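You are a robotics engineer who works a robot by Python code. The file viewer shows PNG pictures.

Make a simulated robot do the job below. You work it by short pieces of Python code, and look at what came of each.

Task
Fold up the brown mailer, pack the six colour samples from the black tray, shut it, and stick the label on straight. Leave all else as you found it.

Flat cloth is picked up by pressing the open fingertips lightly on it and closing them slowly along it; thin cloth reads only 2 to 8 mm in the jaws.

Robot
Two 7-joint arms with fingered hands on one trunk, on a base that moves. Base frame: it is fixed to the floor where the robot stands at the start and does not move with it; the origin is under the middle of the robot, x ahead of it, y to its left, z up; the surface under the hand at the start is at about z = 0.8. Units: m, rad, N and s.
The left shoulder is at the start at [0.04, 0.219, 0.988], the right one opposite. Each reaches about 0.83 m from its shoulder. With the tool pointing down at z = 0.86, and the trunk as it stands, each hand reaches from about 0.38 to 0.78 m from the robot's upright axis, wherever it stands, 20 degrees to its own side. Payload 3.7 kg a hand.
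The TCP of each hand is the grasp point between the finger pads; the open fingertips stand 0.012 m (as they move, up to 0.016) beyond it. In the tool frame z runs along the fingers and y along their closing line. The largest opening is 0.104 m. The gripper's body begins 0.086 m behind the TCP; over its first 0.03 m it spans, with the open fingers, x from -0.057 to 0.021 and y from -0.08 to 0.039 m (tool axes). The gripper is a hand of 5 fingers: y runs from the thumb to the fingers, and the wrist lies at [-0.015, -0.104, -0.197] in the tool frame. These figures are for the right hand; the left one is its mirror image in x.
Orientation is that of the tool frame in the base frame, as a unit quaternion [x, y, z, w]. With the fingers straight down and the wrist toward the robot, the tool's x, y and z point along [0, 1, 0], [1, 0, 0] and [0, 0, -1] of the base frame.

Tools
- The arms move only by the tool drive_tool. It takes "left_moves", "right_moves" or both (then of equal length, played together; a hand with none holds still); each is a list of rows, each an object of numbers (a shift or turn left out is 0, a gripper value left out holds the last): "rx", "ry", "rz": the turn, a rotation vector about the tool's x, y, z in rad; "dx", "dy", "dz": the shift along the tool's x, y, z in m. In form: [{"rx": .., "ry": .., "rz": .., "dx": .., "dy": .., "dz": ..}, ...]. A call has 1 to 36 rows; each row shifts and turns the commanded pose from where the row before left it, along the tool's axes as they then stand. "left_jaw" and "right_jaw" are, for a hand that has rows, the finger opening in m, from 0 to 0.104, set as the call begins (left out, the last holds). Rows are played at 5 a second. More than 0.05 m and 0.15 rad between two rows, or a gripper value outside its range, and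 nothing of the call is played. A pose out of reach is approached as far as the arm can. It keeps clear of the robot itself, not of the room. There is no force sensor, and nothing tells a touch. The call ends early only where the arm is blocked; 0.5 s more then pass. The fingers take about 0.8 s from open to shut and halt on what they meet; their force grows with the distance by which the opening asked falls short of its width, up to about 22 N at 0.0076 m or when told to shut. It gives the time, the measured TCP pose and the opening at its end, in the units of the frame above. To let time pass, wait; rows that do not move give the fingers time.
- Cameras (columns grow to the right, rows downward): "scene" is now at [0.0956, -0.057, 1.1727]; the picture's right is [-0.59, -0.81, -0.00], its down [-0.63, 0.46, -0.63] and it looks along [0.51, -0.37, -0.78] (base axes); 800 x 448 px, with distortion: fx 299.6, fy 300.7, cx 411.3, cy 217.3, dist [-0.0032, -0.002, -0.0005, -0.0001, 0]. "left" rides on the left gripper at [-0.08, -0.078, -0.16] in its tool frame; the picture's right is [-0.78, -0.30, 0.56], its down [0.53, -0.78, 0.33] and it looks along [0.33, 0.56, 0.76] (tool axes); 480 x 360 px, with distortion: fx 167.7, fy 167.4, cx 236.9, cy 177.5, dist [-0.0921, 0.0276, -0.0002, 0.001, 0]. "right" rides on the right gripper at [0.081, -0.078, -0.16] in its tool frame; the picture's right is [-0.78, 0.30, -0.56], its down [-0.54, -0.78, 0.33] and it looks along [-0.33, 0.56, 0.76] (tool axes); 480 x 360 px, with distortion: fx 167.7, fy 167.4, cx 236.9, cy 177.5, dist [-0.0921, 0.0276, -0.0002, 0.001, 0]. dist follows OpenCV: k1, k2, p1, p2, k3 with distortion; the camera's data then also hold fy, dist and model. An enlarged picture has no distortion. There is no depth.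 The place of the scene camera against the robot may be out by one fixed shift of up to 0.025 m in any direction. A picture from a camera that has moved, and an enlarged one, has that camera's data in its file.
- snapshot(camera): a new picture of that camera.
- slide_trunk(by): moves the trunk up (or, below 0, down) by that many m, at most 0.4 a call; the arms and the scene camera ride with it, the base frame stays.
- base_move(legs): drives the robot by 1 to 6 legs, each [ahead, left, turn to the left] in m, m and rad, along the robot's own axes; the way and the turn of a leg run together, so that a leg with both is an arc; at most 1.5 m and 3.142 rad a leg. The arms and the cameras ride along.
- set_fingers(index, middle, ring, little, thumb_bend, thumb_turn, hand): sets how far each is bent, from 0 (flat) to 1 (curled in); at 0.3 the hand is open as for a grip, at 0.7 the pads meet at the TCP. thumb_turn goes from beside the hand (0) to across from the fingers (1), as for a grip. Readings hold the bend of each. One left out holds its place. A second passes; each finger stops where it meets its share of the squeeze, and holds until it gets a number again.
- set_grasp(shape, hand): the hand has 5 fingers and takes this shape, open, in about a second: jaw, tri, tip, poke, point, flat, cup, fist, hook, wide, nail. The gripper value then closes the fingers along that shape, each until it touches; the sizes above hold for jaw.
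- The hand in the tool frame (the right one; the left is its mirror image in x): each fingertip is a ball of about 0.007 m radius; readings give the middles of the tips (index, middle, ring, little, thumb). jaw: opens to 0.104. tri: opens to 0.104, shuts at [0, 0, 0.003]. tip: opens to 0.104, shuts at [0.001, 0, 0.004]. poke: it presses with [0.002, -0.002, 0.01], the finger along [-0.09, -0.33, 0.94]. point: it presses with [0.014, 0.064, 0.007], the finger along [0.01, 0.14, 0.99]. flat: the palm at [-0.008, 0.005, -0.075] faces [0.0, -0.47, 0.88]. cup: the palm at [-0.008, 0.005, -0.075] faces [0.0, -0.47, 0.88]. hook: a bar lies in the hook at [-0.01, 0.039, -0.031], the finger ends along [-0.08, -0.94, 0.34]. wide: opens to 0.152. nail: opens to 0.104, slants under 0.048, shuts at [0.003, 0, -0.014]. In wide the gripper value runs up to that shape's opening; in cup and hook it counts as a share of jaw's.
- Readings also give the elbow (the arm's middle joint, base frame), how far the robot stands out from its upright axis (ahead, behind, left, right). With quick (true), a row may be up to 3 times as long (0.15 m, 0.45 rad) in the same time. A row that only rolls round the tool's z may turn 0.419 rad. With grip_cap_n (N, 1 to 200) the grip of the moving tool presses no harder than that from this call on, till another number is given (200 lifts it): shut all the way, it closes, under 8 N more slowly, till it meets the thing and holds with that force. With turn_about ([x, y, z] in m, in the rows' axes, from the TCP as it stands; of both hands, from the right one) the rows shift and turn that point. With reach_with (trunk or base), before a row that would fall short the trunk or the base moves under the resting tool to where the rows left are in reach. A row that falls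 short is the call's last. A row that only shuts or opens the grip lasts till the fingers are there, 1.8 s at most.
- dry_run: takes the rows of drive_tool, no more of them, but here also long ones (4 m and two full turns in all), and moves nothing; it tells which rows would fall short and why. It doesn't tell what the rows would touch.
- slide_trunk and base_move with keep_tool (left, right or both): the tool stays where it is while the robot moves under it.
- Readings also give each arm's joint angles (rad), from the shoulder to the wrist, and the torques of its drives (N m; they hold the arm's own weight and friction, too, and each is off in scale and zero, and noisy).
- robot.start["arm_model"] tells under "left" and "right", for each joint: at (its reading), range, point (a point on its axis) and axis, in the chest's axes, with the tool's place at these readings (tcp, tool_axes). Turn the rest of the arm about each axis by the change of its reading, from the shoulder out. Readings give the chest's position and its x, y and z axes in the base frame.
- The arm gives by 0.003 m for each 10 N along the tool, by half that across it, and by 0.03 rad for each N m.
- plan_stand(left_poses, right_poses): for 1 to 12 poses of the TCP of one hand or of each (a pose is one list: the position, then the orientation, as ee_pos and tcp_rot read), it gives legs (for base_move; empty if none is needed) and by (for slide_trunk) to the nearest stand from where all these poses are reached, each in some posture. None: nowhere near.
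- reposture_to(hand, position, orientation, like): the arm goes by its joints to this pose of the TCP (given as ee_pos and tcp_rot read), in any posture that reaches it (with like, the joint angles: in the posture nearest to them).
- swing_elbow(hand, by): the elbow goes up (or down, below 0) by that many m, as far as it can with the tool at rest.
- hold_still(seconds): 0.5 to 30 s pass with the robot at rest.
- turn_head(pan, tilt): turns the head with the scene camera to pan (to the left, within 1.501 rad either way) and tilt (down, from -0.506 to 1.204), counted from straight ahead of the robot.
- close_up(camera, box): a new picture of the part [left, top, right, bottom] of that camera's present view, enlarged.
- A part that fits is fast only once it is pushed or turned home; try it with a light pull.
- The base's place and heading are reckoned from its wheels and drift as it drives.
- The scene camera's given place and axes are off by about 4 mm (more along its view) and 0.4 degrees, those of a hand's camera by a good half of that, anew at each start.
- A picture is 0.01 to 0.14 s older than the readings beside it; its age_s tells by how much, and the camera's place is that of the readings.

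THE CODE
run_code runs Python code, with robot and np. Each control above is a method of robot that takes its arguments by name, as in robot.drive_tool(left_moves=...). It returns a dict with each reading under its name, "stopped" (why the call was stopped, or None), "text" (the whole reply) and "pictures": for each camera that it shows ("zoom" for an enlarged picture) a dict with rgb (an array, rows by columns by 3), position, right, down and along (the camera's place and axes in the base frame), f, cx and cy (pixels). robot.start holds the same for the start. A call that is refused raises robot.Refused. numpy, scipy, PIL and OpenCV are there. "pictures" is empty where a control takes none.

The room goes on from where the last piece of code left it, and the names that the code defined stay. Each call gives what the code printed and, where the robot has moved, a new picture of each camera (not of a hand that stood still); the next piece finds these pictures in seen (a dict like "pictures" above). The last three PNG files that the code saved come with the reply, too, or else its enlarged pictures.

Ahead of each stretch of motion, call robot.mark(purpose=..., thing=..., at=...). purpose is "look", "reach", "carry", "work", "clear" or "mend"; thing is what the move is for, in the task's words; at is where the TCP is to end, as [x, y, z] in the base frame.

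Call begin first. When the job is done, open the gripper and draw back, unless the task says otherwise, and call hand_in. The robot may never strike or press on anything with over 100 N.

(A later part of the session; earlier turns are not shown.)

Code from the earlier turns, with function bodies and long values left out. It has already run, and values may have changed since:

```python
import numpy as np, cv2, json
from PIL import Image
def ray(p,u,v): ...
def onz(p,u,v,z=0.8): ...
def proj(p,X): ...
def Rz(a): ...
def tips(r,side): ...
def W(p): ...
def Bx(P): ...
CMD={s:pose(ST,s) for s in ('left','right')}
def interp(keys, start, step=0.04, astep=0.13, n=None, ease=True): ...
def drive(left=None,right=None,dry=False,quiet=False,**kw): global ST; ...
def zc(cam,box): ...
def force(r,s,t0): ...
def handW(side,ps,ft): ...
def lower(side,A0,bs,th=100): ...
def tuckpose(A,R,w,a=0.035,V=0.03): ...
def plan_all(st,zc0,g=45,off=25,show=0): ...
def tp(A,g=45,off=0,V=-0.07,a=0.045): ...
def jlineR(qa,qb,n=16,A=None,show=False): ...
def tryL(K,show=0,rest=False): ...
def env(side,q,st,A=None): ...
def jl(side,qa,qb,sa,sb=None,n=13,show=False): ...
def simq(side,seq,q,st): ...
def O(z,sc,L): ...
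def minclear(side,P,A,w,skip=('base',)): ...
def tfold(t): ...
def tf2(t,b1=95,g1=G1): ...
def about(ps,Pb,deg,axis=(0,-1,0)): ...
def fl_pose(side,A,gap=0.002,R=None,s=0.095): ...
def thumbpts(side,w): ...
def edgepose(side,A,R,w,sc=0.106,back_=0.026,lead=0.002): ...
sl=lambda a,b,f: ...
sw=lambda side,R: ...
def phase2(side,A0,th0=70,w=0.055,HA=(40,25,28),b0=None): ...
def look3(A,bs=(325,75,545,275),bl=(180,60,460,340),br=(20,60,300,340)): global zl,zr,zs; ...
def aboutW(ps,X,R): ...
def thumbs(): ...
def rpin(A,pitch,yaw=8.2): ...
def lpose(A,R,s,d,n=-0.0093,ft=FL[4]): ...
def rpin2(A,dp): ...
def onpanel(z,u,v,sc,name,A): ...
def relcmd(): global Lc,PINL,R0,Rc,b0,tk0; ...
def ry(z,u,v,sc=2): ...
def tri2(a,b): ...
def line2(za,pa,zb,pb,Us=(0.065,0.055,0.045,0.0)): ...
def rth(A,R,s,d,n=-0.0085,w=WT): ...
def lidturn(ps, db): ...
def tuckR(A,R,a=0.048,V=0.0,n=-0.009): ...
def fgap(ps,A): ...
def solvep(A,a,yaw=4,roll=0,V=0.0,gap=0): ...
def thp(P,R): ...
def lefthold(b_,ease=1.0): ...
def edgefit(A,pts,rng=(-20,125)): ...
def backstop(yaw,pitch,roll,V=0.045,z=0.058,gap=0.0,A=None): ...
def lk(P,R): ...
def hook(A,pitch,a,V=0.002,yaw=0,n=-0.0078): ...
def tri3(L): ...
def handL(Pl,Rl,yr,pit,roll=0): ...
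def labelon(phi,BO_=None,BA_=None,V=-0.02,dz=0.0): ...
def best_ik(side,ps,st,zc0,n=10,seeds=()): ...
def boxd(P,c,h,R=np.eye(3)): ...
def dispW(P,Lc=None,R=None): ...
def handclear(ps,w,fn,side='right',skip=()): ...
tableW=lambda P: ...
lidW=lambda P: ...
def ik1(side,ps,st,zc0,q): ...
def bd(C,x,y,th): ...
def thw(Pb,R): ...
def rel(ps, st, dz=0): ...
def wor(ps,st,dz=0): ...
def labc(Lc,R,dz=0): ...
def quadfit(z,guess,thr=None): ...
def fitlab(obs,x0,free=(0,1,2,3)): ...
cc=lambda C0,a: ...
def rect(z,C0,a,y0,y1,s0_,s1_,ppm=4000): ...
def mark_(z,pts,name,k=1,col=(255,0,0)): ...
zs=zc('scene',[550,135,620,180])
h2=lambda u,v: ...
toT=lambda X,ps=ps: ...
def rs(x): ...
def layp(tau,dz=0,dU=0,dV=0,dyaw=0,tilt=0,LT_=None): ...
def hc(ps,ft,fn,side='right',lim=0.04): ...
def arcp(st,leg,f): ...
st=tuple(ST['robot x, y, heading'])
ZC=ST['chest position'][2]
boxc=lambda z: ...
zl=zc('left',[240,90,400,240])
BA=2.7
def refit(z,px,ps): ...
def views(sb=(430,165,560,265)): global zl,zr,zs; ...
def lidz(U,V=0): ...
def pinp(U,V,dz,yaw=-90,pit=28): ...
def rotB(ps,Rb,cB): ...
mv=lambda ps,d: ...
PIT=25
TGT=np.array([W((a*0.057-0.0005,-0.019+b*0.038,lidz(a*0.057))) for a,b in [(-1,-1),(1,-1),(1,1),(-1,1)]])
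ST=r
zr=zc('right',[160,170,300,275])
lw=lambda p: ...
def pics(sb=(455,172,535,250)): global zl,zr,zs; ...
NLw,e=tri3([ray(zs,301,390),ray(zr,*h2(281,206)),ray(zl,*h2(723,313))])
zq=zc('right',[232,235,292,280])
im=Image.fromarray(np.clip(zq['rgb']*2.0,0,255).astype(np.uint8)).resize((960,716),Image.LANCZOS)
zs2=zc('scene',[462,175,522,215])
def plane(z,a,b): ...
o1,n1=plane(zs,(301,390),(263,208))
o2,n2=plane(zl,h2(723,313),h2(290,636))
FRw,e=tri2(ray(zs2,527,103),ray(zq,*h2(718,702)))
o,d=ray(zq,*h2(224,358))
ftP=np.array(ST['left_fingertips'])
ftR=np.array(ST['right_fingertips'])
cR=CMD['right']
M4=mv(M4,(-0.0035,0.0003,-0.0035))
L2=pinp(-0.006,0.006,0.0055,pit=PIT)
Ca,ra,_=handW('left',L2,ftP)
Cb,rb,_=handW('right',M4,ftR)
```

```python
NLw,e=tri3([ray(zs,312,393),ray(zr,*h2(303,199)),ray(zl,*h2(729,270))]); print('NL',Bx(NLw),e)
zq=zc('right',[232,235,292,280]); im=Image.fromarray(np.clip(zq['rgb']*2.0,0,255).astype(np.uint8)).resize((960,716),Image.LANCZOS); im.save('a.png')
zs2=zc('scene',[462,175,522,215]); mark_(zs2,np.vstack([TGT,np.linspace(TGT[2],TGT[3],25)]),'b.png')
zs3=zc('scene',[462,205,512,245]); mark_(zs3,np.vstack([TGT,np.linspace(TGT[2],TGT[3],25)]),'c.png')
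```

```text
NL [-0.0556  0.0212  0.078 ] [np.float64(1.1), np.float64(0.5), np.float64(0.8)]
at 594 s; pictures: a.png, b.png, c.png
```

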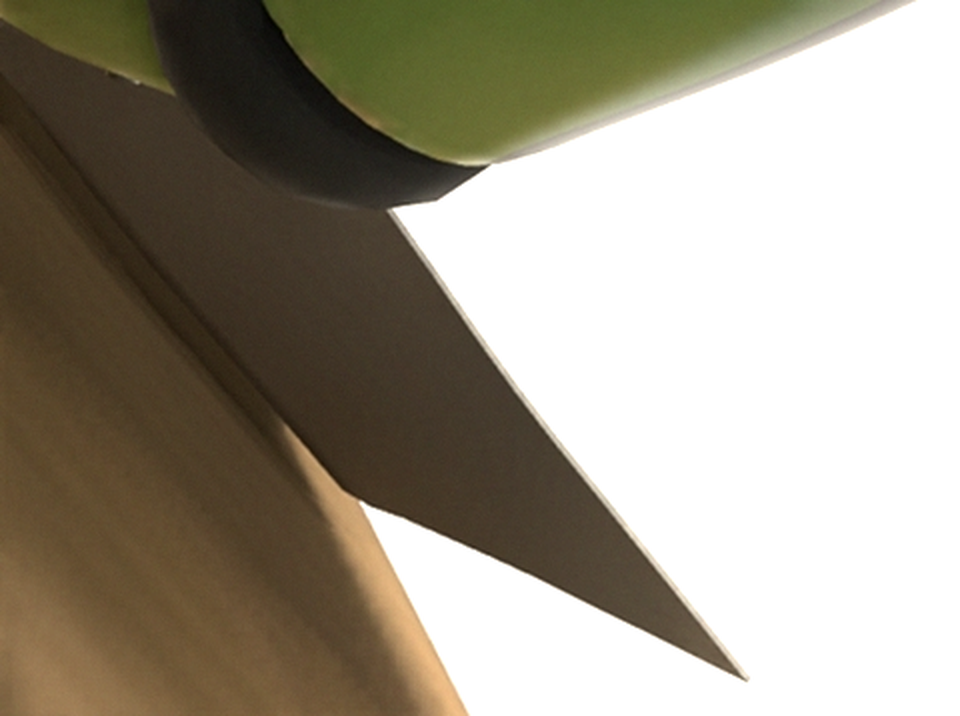

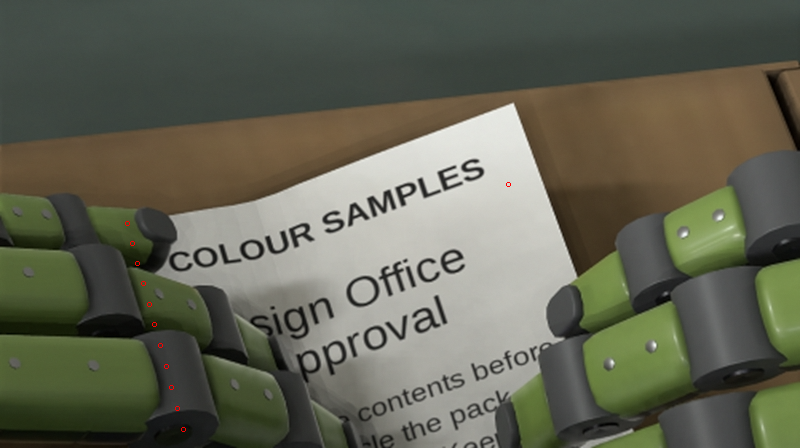

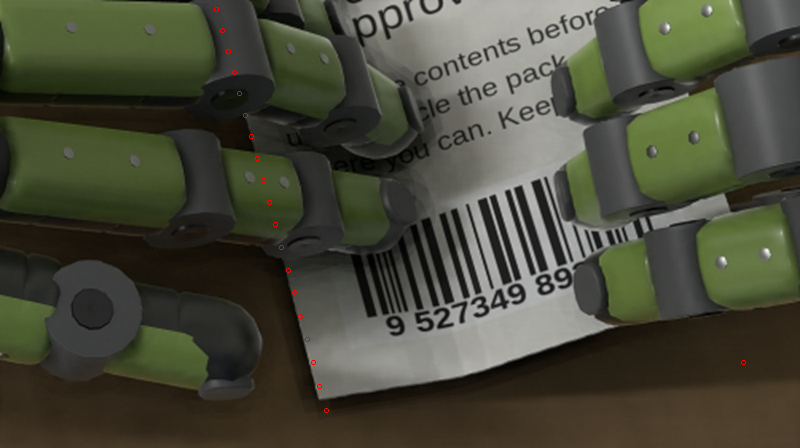

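```python
tq0=np.array(ST['left_joint torques'])
L3=pinp(-0.006,0.006,-0.0045,pit=PIT)
robot.mark(purpose='work',thing='label',at=[float(x) for x in L3[0]])
r=drive(left=interp([L3],CMD['left'],n=4)+[L3])
print(ST['left_fingertips'],ST['left_bend'],np.array(ST['left_joint torques'])-tq0)
pics()
```

```text
t 595.5
left tcp [-0.0135  0.0755  0.0356] meas-cmd mm [0.2 0.1 2.3] rot [-0.016 -0.003  0.001] w 0.0395 elbow [-0.076  0.507  0.31 ] q [ 1.2   0.51 -1.9   1.62 -0.41  0.14  1.45]
   tips [[-0.0248, 0.0057, 0.0804], [-0.0057, -0.0016, 0.0789], [0.014, 0.0075, 0.079], [0.0352, 0.0255, 0.0947], [-0.0587, 0.0443, 0.0996]]
[[-0.0082, 0.0826, -0.0105], [0.0107, 0.088, -0.0047], [0.0304, 0.0792, -0.0075], [0.0527, 0.0693, -0.0281], [-0.0406, 0.0572, -0.0468]] [0.13, 0.13, 0.16, 0.11, 0.33, 0.05] [-2.94  1.81 -2.78 -1.12 -0.35  0.04 -0.12]
at 595 s; pictures: scene, left, a.png, b.png, c.png
```

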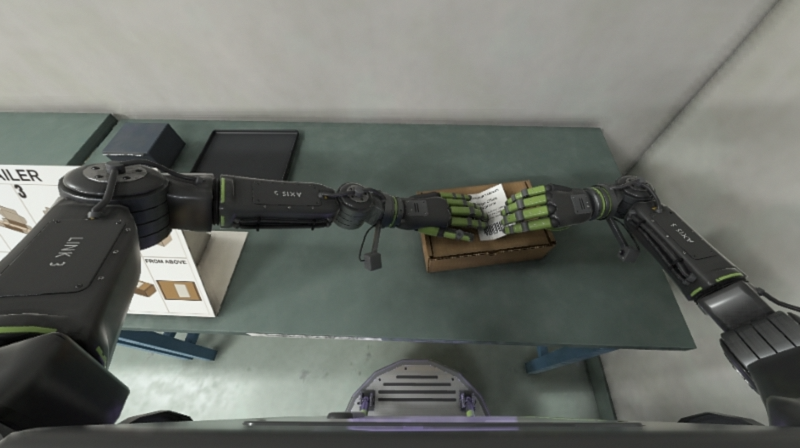

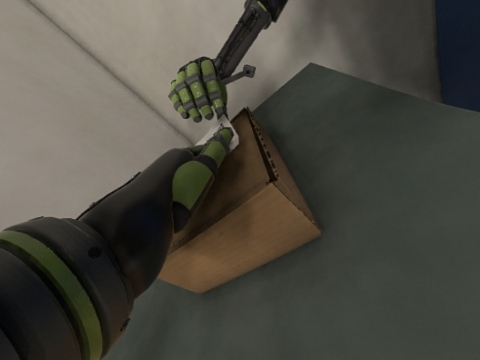

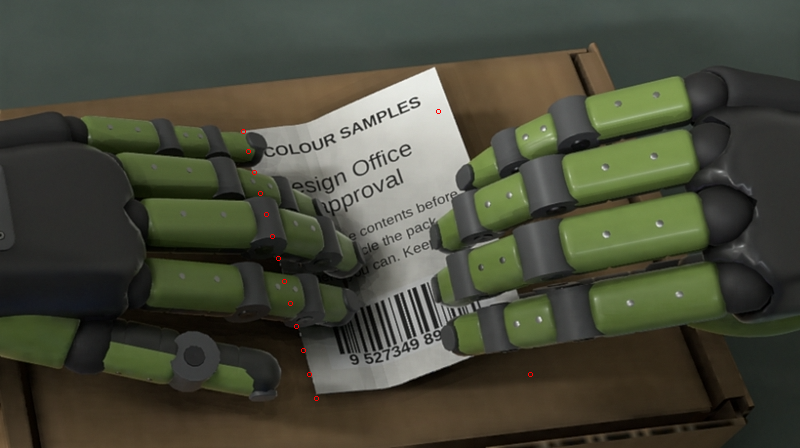

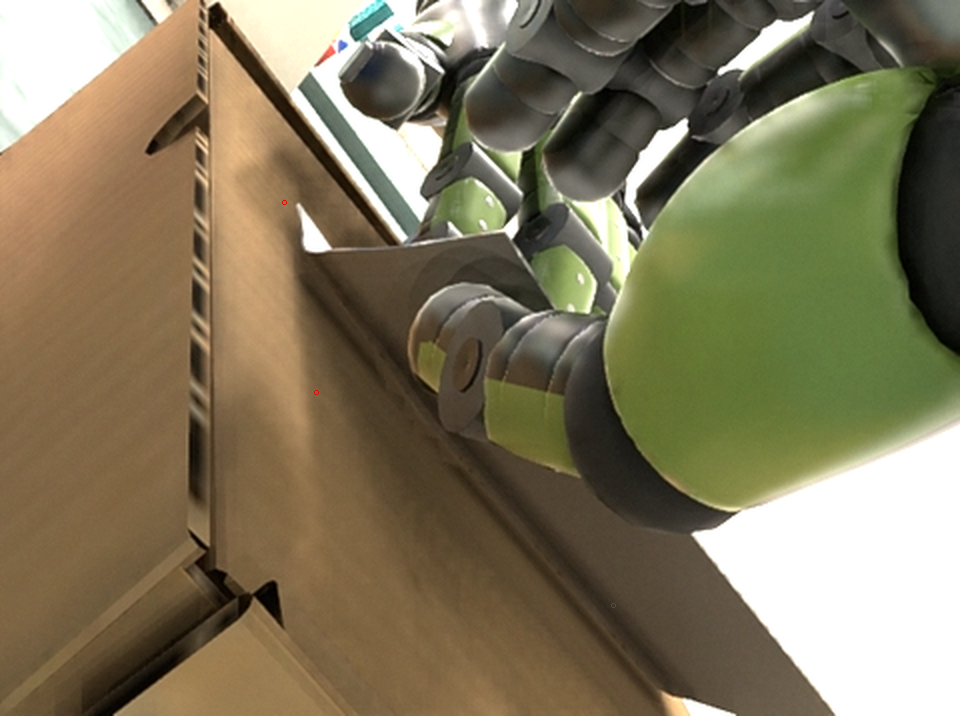

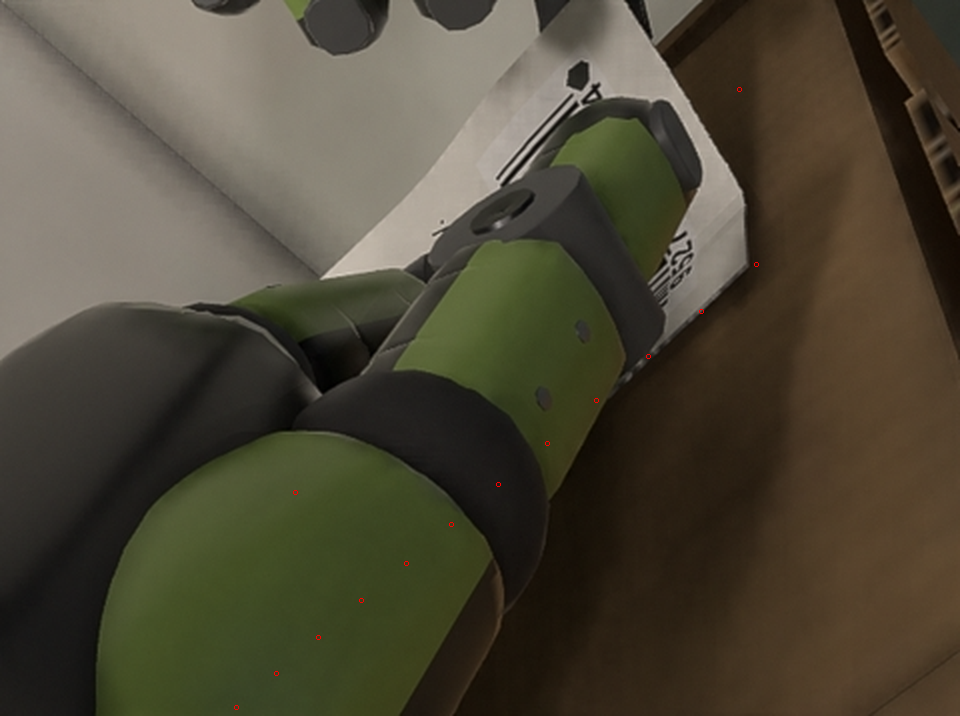

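```python
L4=pinp(-0.006,0.006,-0.007,pit=PIT); cR=CMD['right']; tqR0=np.array(ST['right_joint torques'])
R1=mv(cR,(-0.001,-0.012,0.0))
robot.mark(purpose='clear',thing='label',at=[float(x) for x in R1[0]])
r=drive(left=[L4],right=[cR]+interp([R1],cR,n=3,ease=False))
print(ST['left_fingertips'],ST['left_bend'],force(ST,'left',tq0),force(ST,'right',tqR0))
pics()
```

```text
t 597.5
left tcp [-0.0146  0.0745  0.035 ] meas-cmd mm [-0.9 -0.9  4.2] rot [-0.017 -0.006 -0.003] w 0.0393 elbow [-0.078  0.506  0.31 ] q [ 1.19  0.51 -1.89  1.61 -0.42  0.14  1.44]
   tips [[-0.0281, 0.0061, 0.0788], [-0.008, -0.0019, 0.079], [0.0114, 0.0072, 0.0795], [0.0338, 0.0245, 0.0944], [-0.06, 0.0437, 0.099]]
right tcp [-0.0521 -0.0458  0.1079] meas-cmd mm [ 1.2 -0.2 -0.5] rot [ 0.002  0.005 -0.004] w 0.0172 elbow [-0.327 -0.258  0.212] q [ 0.44  0.77 -0.57  1.27 -0.69  1.59  1.03]
   tips [[-0.0616, -0.0343, 0.1153], [-0.0459, -0.0334, 0.1216], [-0.0318, -0.0352, 0.1281], [-0.0204, -0.0431, 0.143], [-0.0457, -0.0532, 0.094]]
[[-0.0102, 0.0811, -0.0101], [0.0099, 0.0877, -0.0055], [0.0293, 0.0791, -0.0087], [0.0527, 0.0693, -0.0281], [-0.0406, 0.0572, -0.0468]] [0.12, 0.13, 0.15, 0.11, 0.33, 0.05] [-1.4  4.5 -6.7] [-3.6 -0.7  1. ]
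at 598 s; pictures: scene, right, a.png, b.png, c.png
```

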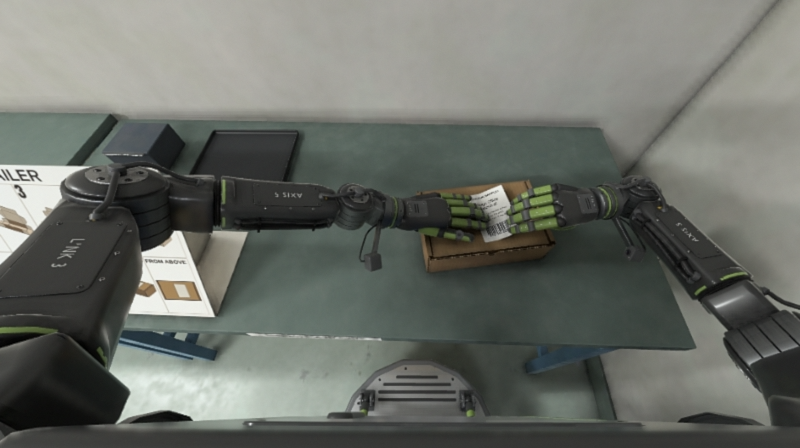

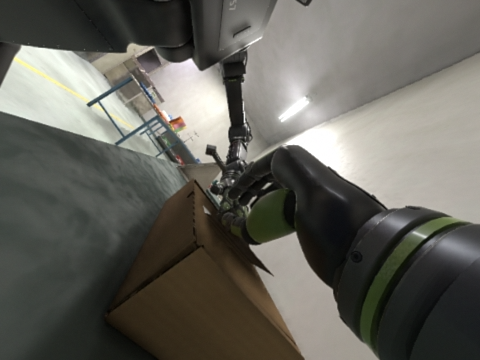

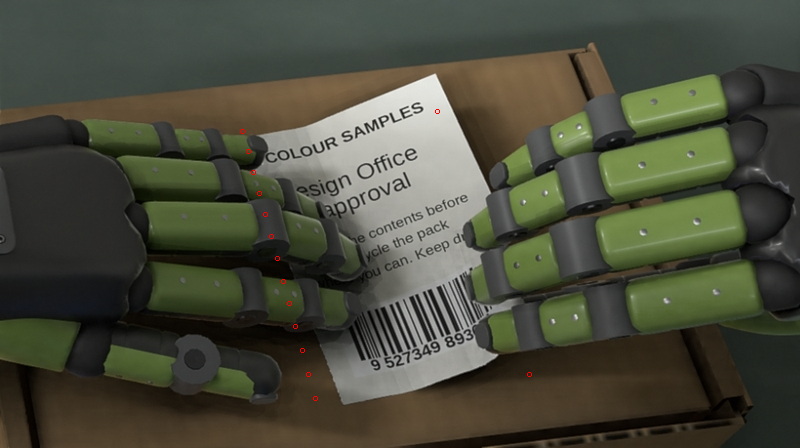

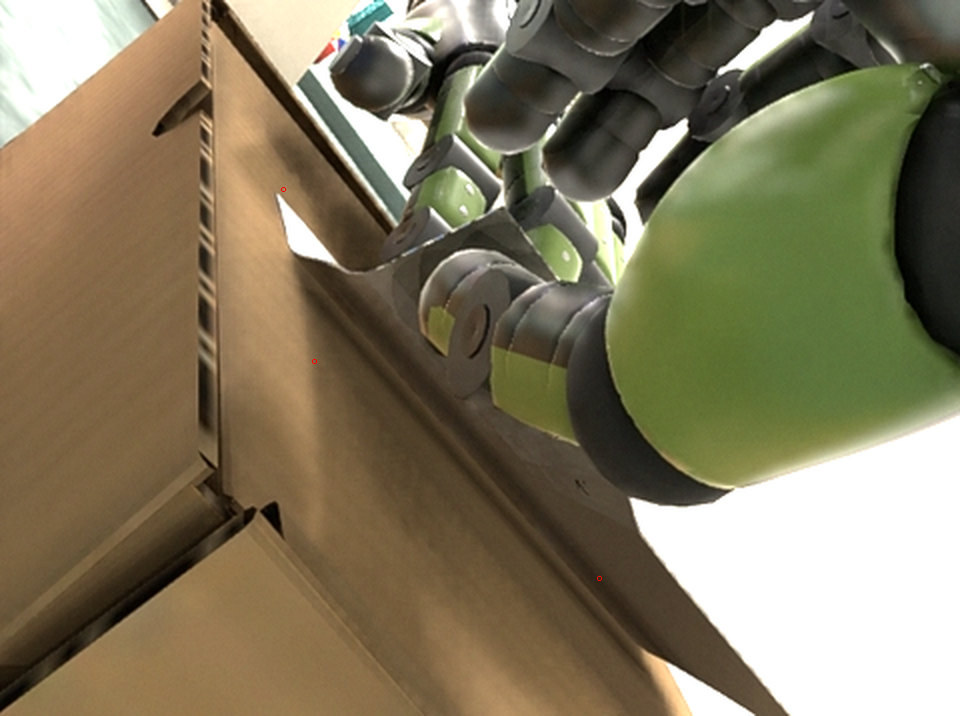

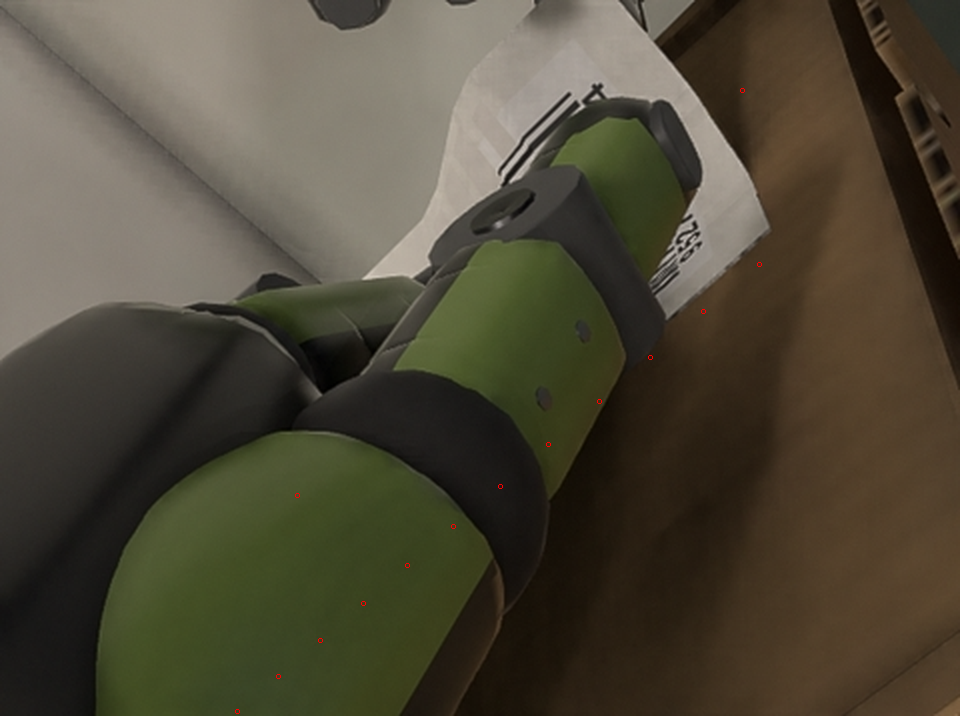

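```python
zsA=zs
R2=mv(CMD['right'],(0.001,0.0125,-0.002))
print(hc(R2,np.array(ST['right_fingertips']),lidW,lim=0.02))
robot.mark(purpose='mend',thing='label',at=[float(x) for x in R2[0]])
r=drive(right=interp([R2],CMD['right'],n=3,ease=False))
print(ST['left_fingertips'],ST['left_bend'],force(ST,'left',tq0),force(ST,'right',tqR0),Bx(tips(ST,'left')))
pics()
```

```text
{'th': 6, 'tip4': 6}
t 598.6
right tcp [-0.0518 -0.0348  0.1061] meas-cmd mm [ 0.5 -1.7 -0.3] rot [ 0.002  0.003 -0.005] w 0.0174 elbow [-0.327 -0.254  0.212] q [ 0.43  0.76 -0.58  1.29 -0.7   1.56  1.03]
   tips [[-0.0612, -0.0233, 0.1135], [-0.0456, -0.0225, 0.1198], [-0.0315, -0.0242, 0.1264], [-0.0202, -0.0321, 0.1413], [-0.0463, -0.0416, 0.0935]]
[[-0.0104, 0.0811, -0.0102], [0.0102, 0.0883, -0.0048], [0.0297, 0.0811, -0.0096], [0.0527, 0.0693, -0.0281], [-0.0406, 0.0572, -0.0468]] [0.13, 0.13, 0.15, 0.11, 0.33, 0.05] [-0.6  3.4 -6.8] [-1.9  3.  -2.8] [[-0.0286  0.0063  0.0794]
 [-0.0079 -0.0026  0.0792]
 [ 0.0115  0.006   0.0817]
 [ 0.0336  0.0247  0.0947]
 [-0.0602  0.044   0.0994]]
at 599 s; pictures: scene, right, a.png, b.png, c.png
```

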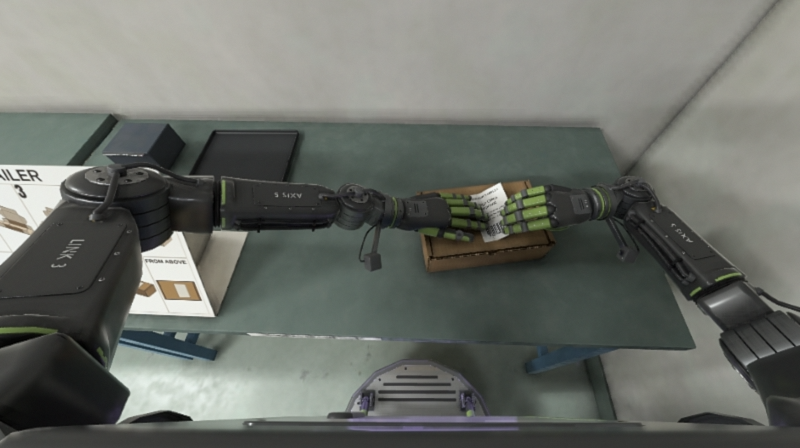

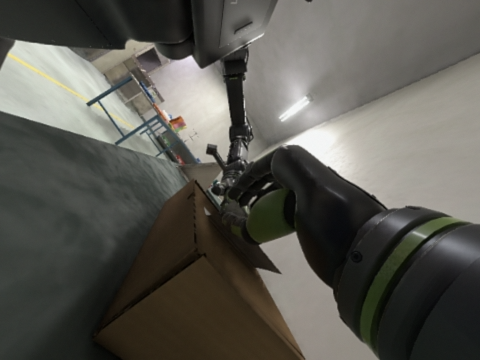

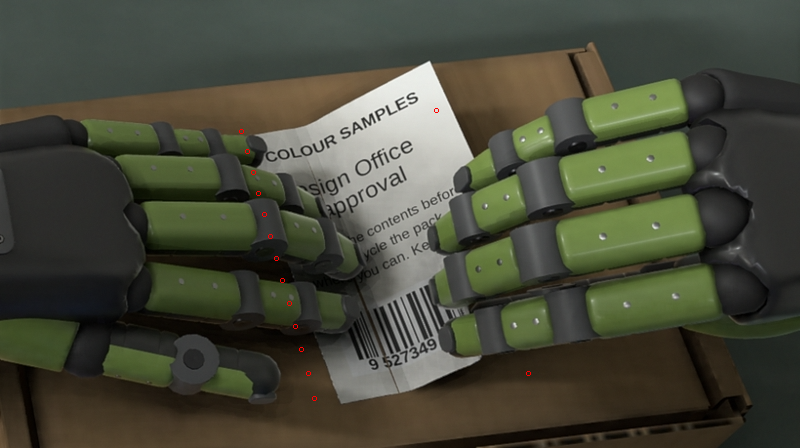

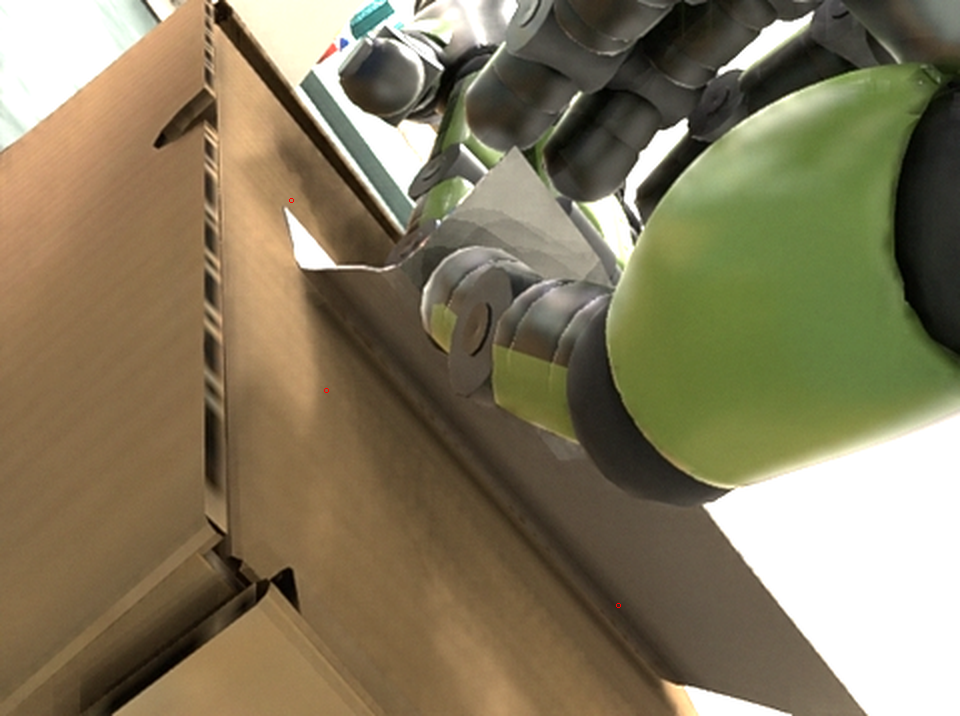

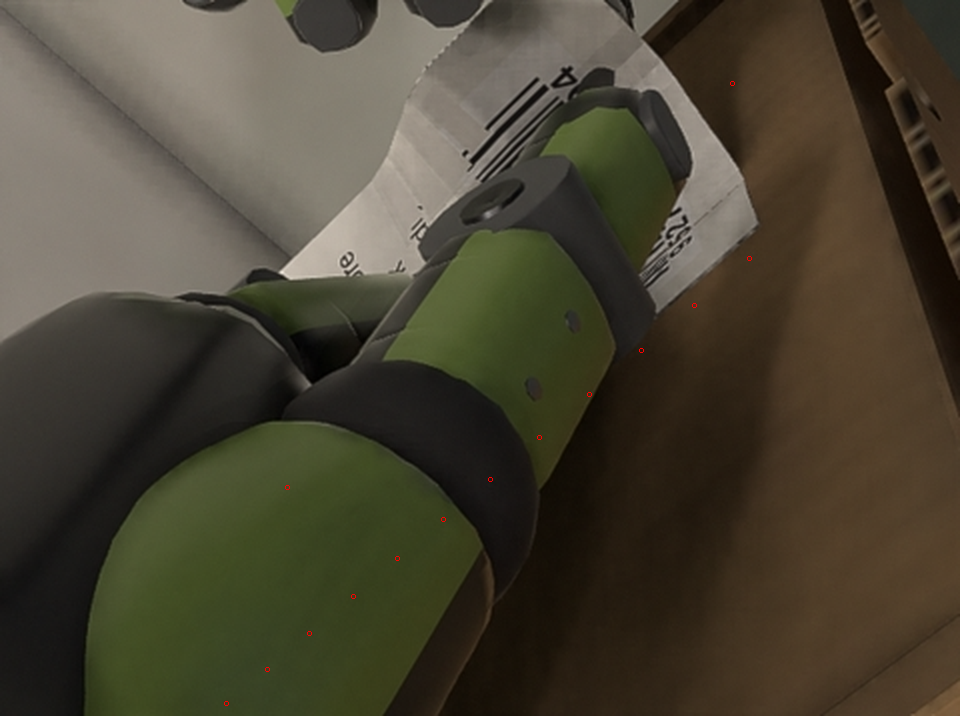

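```python
E=np.vstack([TGT,np.linspace(TGT[2],TGT[3],25)])
zs2=zc('scene',[462,178,522,218]); mark_(zs2,E,'a.png')
zs3=zc('scene',[465,205,525,248]); mark_(zs3,E,'b.png')
zq=zc('right',[200,195,260,240]); im=Image.fromarray(np.clip(zq['rgb']*2.0,0,255).astype(np.uint8)).resize((960,716),Image.LANCZOS); im.save('c.png')
NLw,e=tri3([ray(zs,341,404),ray(zr,*h2(285,207)),ray(zl,*h2(760,226))]); print('NL',Bx(NLw),e)
```

```text
NL [-0.06    0.0105  0.0735] [np.float64(0.6), np.float64(0.2), np.float64(0.5)]
at 599 s; pictures: a.png, b.png, c.png
```

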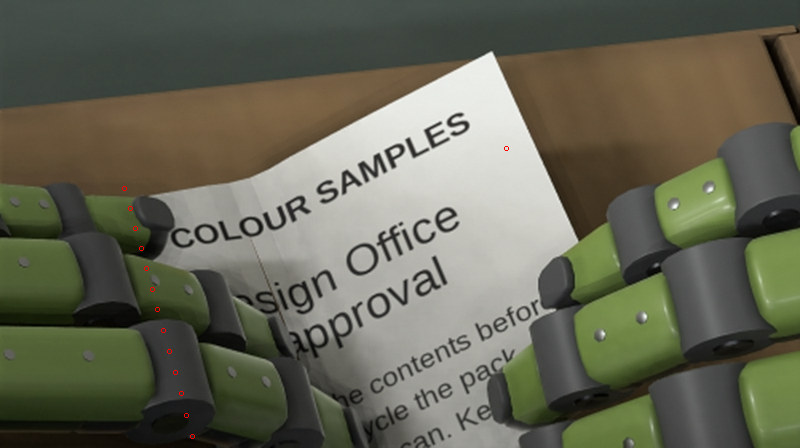

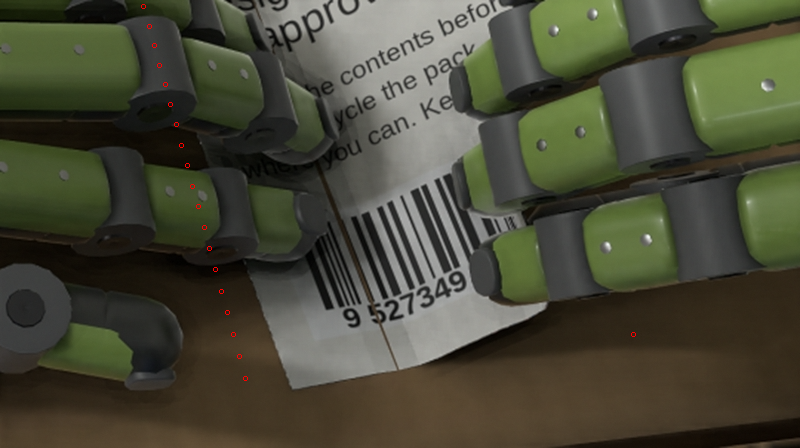

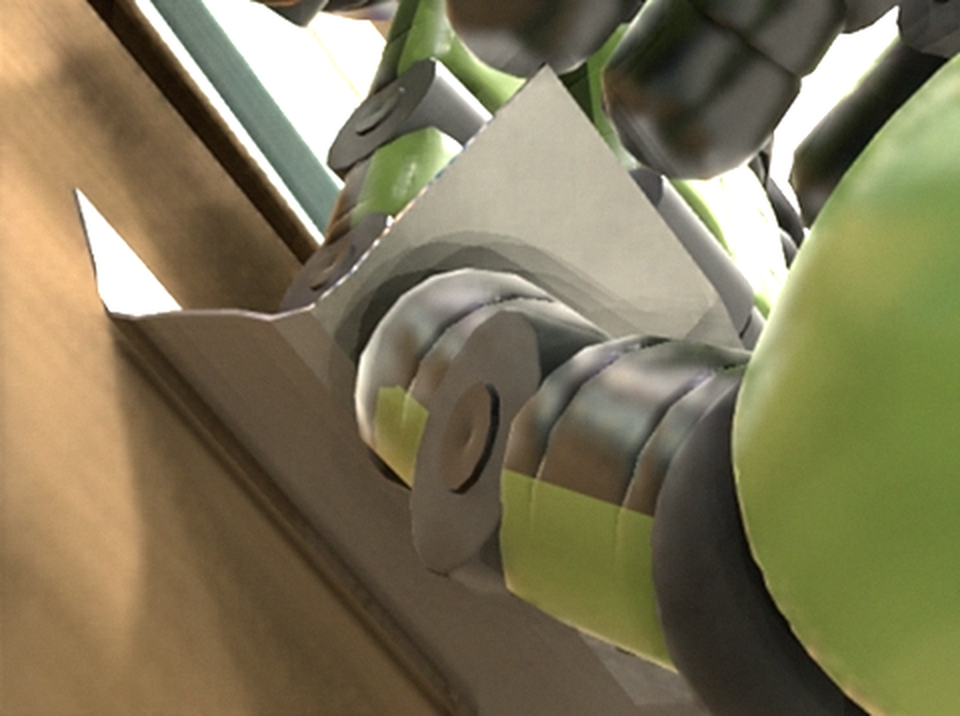

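```python
ftP=np.array([[-0.0087,0.082,-0.0101],[0.0107,0.088,-0.0047],[0.0297,0.080,-0.0093],[0.0527,0.0693,-0.0281],[-0.0406,0.0572,-0.0468]])
L5=pinp(-0.006,0.008,0.014,pit=PIT)
robot.mark(purpose='mend',thing='label',at=[float(x) for x in L5[0]])
r=drive(left=interp([L5],CMD['left'],n=4))
print(ST['left_fingertips'],ST['left_bend'],force(ST,'left',tq0),Bx(tips(ST,'left')))
pics()
```

```text
t 599.9
left tcp [-0.0145  0.0791  0.0513] meas-cmd mm [-0.6  1.8 -1. ] rot [ 0.001 -0.002  0.001] w 0.0395 elbow [-0.072  0.508  0.33 ] q [ 1.28  0.52 -1.96  1.66 -0.39  0.12  1.49]
   tips [[-0.0265, 0.0093, 0.0957], [-0.0057, 0.0015, 0.0923], [0.0128, 0.0099, 0.0951], [0.0348, 0.0282, 0.1091], [-0.0591, 0.0469, 0.1153]]
[[-0.0093, 0.0823, -0.0114], [0.0112, 0.0874, -0.0039], [0.0299, 0.0805, -0.009], [0.0527, 0.0693, -0.0281], [-0.0406, 0.0572, -0.0468]] [0.13, 0.13, 0.15, 0.11, 0.33, 0.05] [-0.7 -0.3  0.4] [[-0.0265  0.0093  0.0957]
 [-0.0057  0.0015  0.0923]
 [ 0.0128  0.0099  0.0951]
 [ 0.0348  0.0282  0.1091]
 [-0.0591  0.0469  0.1153]]
at 600 s; pictures: scene, left, a.png, b.png, c.png
```

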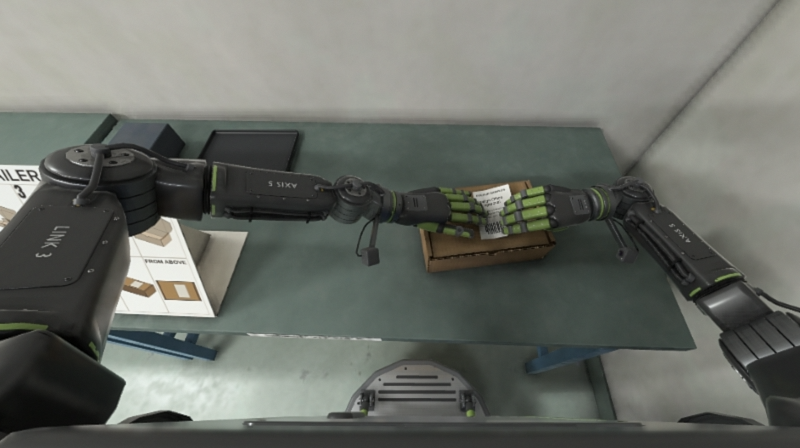

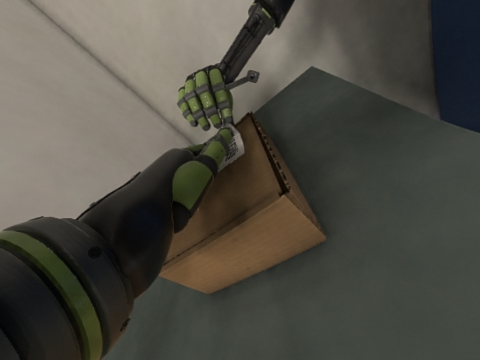

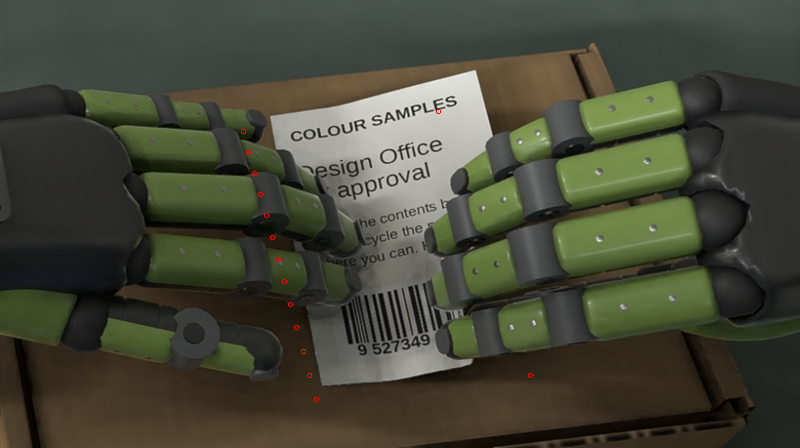

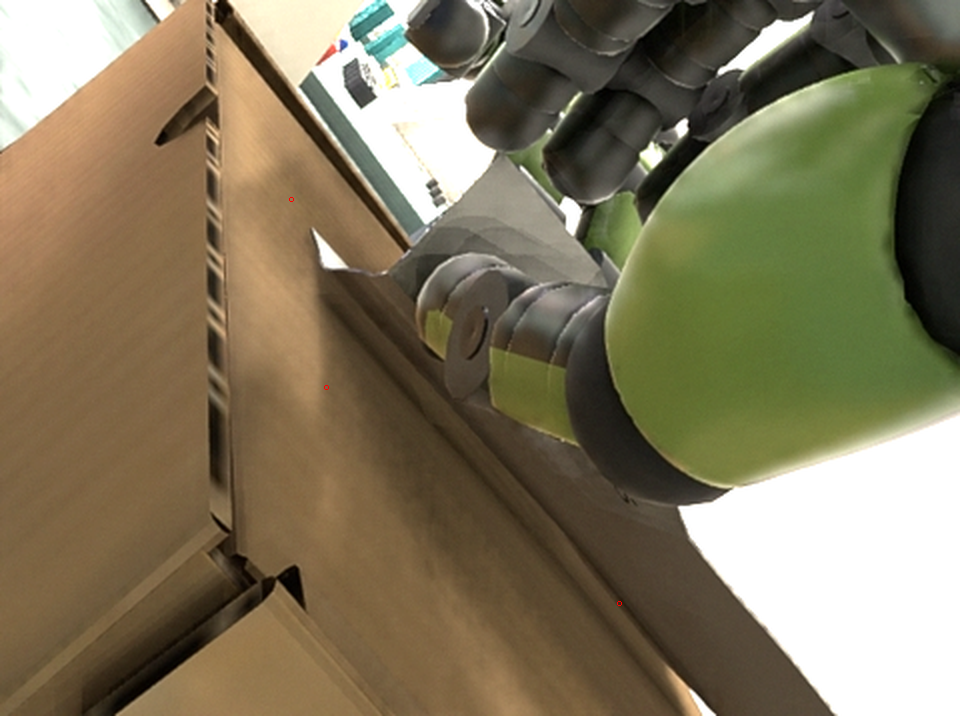

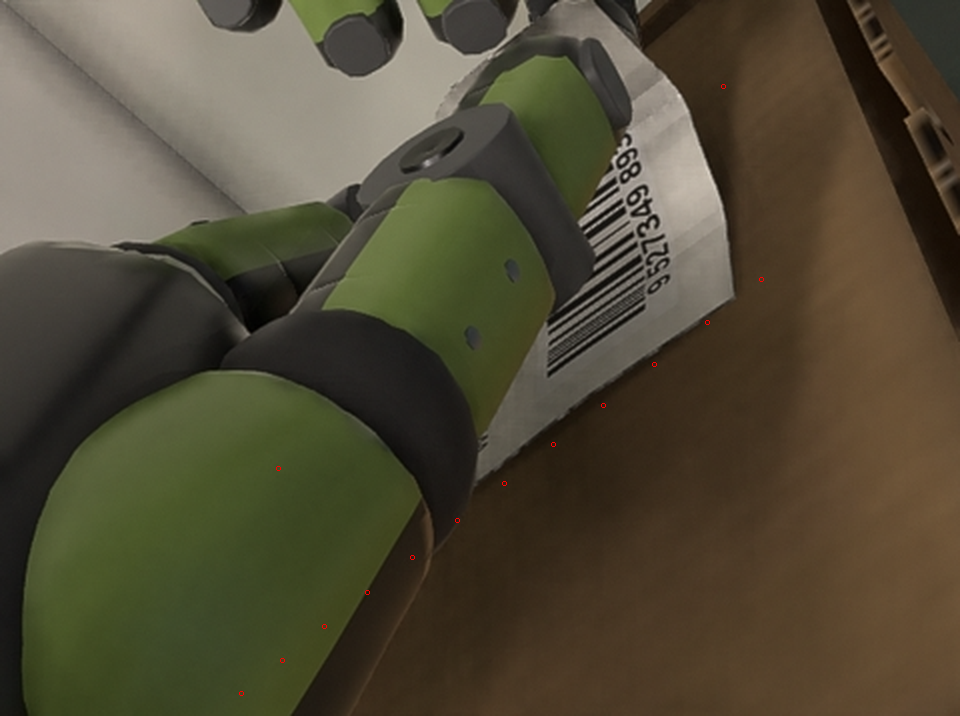

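```python
NLw,e=tri3([ray(zs,321,385),ray(zr,*h2(311,228)),ray(zl,*h2(735,296))]); print('NL',Bx(NLw),e)
for zz in (0.876,0.878,0.881): X=onz(zs,271,115,zz); print(Bx(X),np.linalg.norm(X-NLw).round(4),(proj(zr,X)*2).round(0))
zq=zc('right',[225,230,295,282]); im=Image.fromarray(np.clip(zq['rgb']*2.0,0,255).astype(np.uint8)).resize((960,716),Image.LANCZOS); im.save('a.png')
print(proj(zq,[onz(zs,271,115,zz) for zz in (0.876,0.878,0.881)])*2)
zq2=zc('right',[200,195,260,240]); im=Image.fromarray(np.clip(zq2['rgb']*2.0,0,255).astype(np.uint8)).resize((960,716),Image.LANCZOS); im.save('b.png')
zl2=zc('left',[205,112,255,170]); im=Image.fromarray(np.clip(zl2['rgb']*1.3,0,255).astype(np.uint8)).resize((960,716),Image.LANCZOS); im.save('c.png')
print(Bx(tips(ST,'right')))
```

```text
NL [-0.0521  0.016   0.0737] [np.float64(0.1), np.float64(0.5), np.float64(0.6)]
[0.063  0.0067 0.076 ] 0.1156 [[655. 663.]]
[0.0616 0.0074 0.078 ] 0.1141 [[658. 649.]]
[0.0594 0.0085 0.081 ] 0.112 [[662. 630.]]
[[371.1357 464.4188]
 [376.2805 442.1498]
 [383.9607 408.9063]]
[[-0.0611 -0.0219  0.1139]
 [-0.0454 -0.0211  0.1202]
 [-0.0313 -0.0228  0.1268]
 [-0.02   -0.0307  0.1417]
 [-0.046  -0.0405  0.0916]]
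at 600 s; pictures: a.png, b.png, c.png
```

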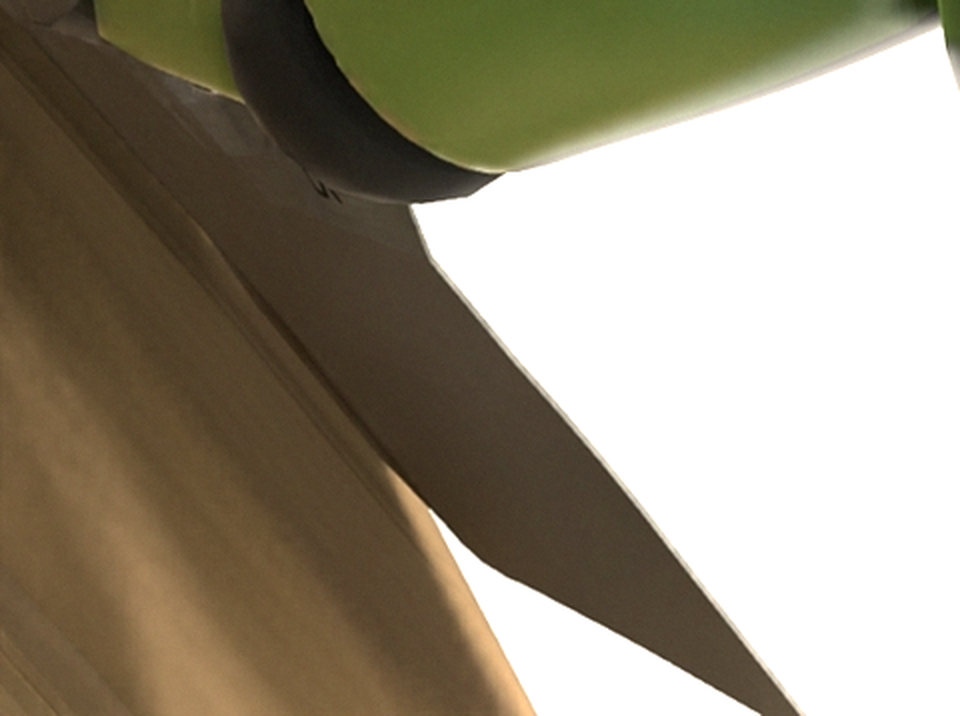

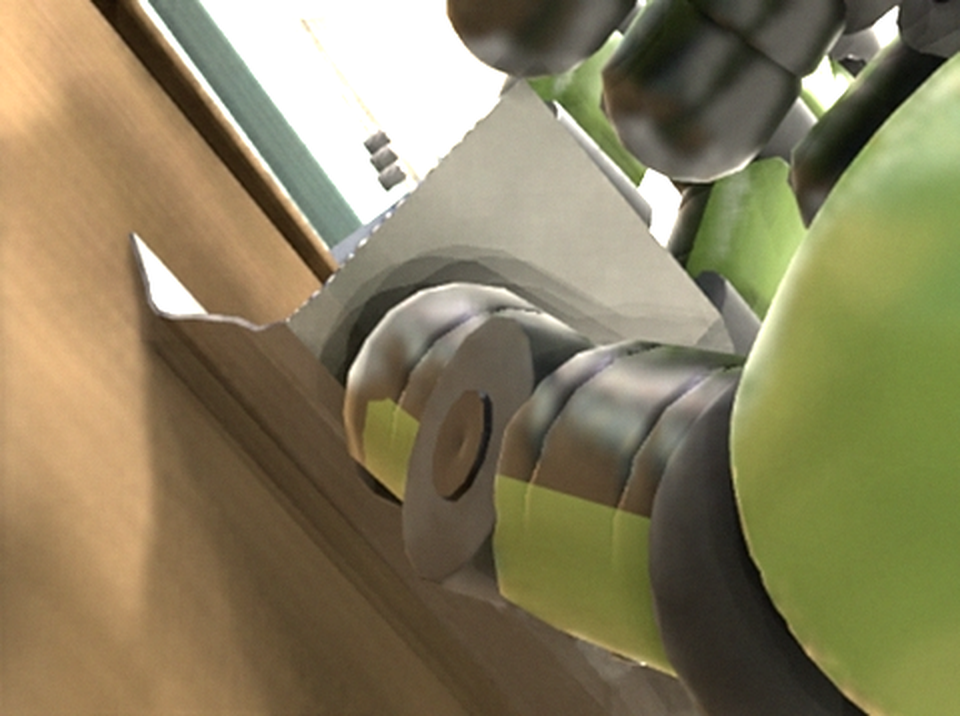

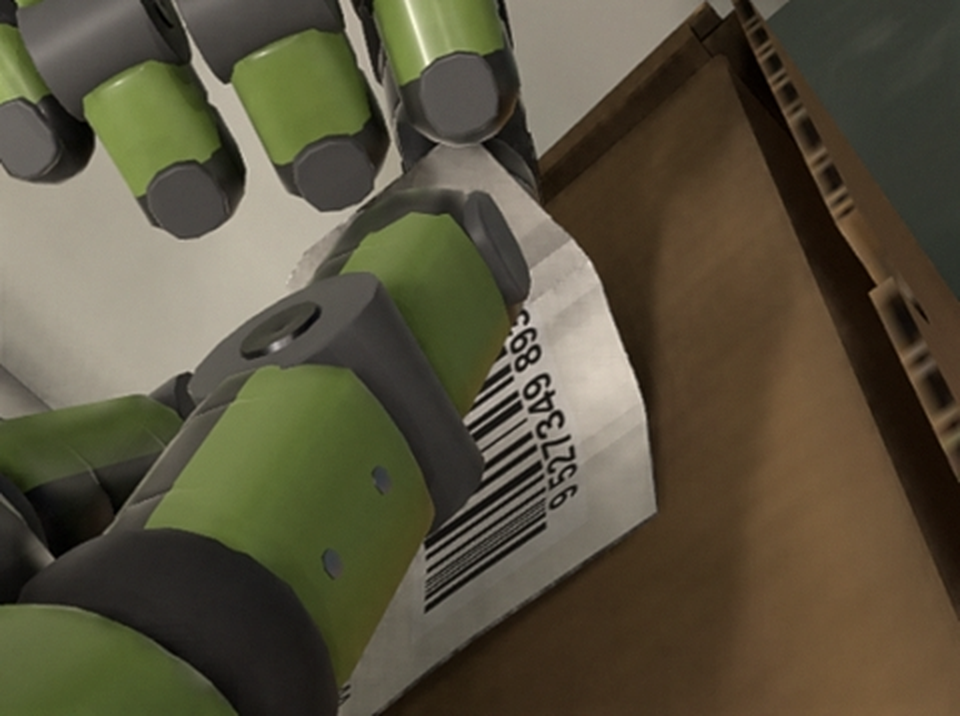

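```python
ftR=np.array(ST['right_fingertips']); cR=CMD['right']
R3=rotB(cR,Rz(4.5),(-0.052,0.016,0.074)); R3=mv(R3,(-0.005,0.0035,0.0)); print(hc(R3,ftR,lidW,lim=0.02),Bx(R3[0]+ftR@R3[1].T),ik1('right',R3,st,ZC,np.array(ST['right_joint angles']))[0])
L6=pinp(-0.025,0.008,0.006,pit=PIT); print(Bx(L6[0]+ftP@L6[1].T),hc(L6,ftP,lidW,'left',0.02),ik1('left',L6,st,ZC,np.array(ST['left_joint angles']))[:2])
Ca,ra,_=handW('left',L6,ftP); Cb,rb,_=handW('right',R3,ftR); print('gap',round((np.linalg.norm(Ca[:,None]-Cb[None],axis=2)-ra[:,None]-rb[None]).min(),3))
robot.mark(purpose='mend',thing='label',at=[float(x) for x in L6[0]])
r=drive(left=interp([pinp(-0.023,0.009,0.015,pit=PIT)],CMD['left'],n=3)+interp([L6],pinp(-0.023,0.009,0.015,pit=PIT),n=2),right=interp([R3],cR,n=3))
print(ST['left_fingertips'],ST['left_bend'])
pics()
```

```text
{'th': 5, 'tip4': 5} [[-0.0638 -0.0188  0.1137]
 [-0.0483 -0.0166  0.1201]
 [-0.0342 -0.0172  0.1267]
 [-0.0223 -0.0241  0.1417]
 [-0.0472 -0.0361  0.0915]] 0.36053004407081235
[[-0.0442  0.0073  0.0872]
 [-0.0247 -0.0005  0.086 ]
 [-0.0058  0.0087  0.0879]
 [ 0.0164  0.0264  0.1017]
 [-0.0774  0.0452  0.1081]] {'f0': 6, 'tip0': 2, 'f1': 6, 'tip1': 0, 'f2': 9, 'tip2': 2, 'tip3': 16, 'th': 11} (np.float64(0.5952132282570655), np.float64(0.06059810595238077))
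gap 0.027
t 601.9
left tcp [-0.0336  0.0805  0.0434] meas-cmd mm [-0.7  3.2 -0.6] rot [ 0.001 -0.003 -0.001] w 0.0395 elbow [-0.072  0.511  0.323] q [ 1.26  0.53 -1.97  1.71 -0.39  0.06  1.47]
   tips [[-0.0457, 0.0107, 0.0878], [-0.0255, 0.0035, 0.085], [-0.0064, 0.0113, 0.0872], [0.0156, 0.0295, 0.1012], [-0.0782, 0.0484, 0.1073]]
right tcp [-0.0524 -0.0298  0.1072] meas-cmd mm [ 1.  -0.4  0.8] rot [ 0.001 -0.003 -0.002] w 0.0164 elbow [-0.311 -0.251  0.207] q [ 0.48  0.73 -0.61  1.24 -0.71  1.64  1.03]
   tips [[-0.0629, -0.0192, 0.1145], [-0.0474, -0.0171, 0.1209], [-0.0332, -0.0176, 0.1276], [-0.0213, -0.0246, 0.1425], [-0.0458, -0.0366, 0.0934]]
[[-0.0093, 0.0823, -0.0114], [0.0107, 0.0871, -0.0048], [0.0299, 0.0805, -0.009], [0.0527, 0.0693, -0.0281], [-0.0406, 0.0572, -0.0468]] [0.13, 0.13, 0.15, 0.11, 0.33, 0.05]
at 602 s; pictures: scene, right, left, a.png, b.png, c.png
```

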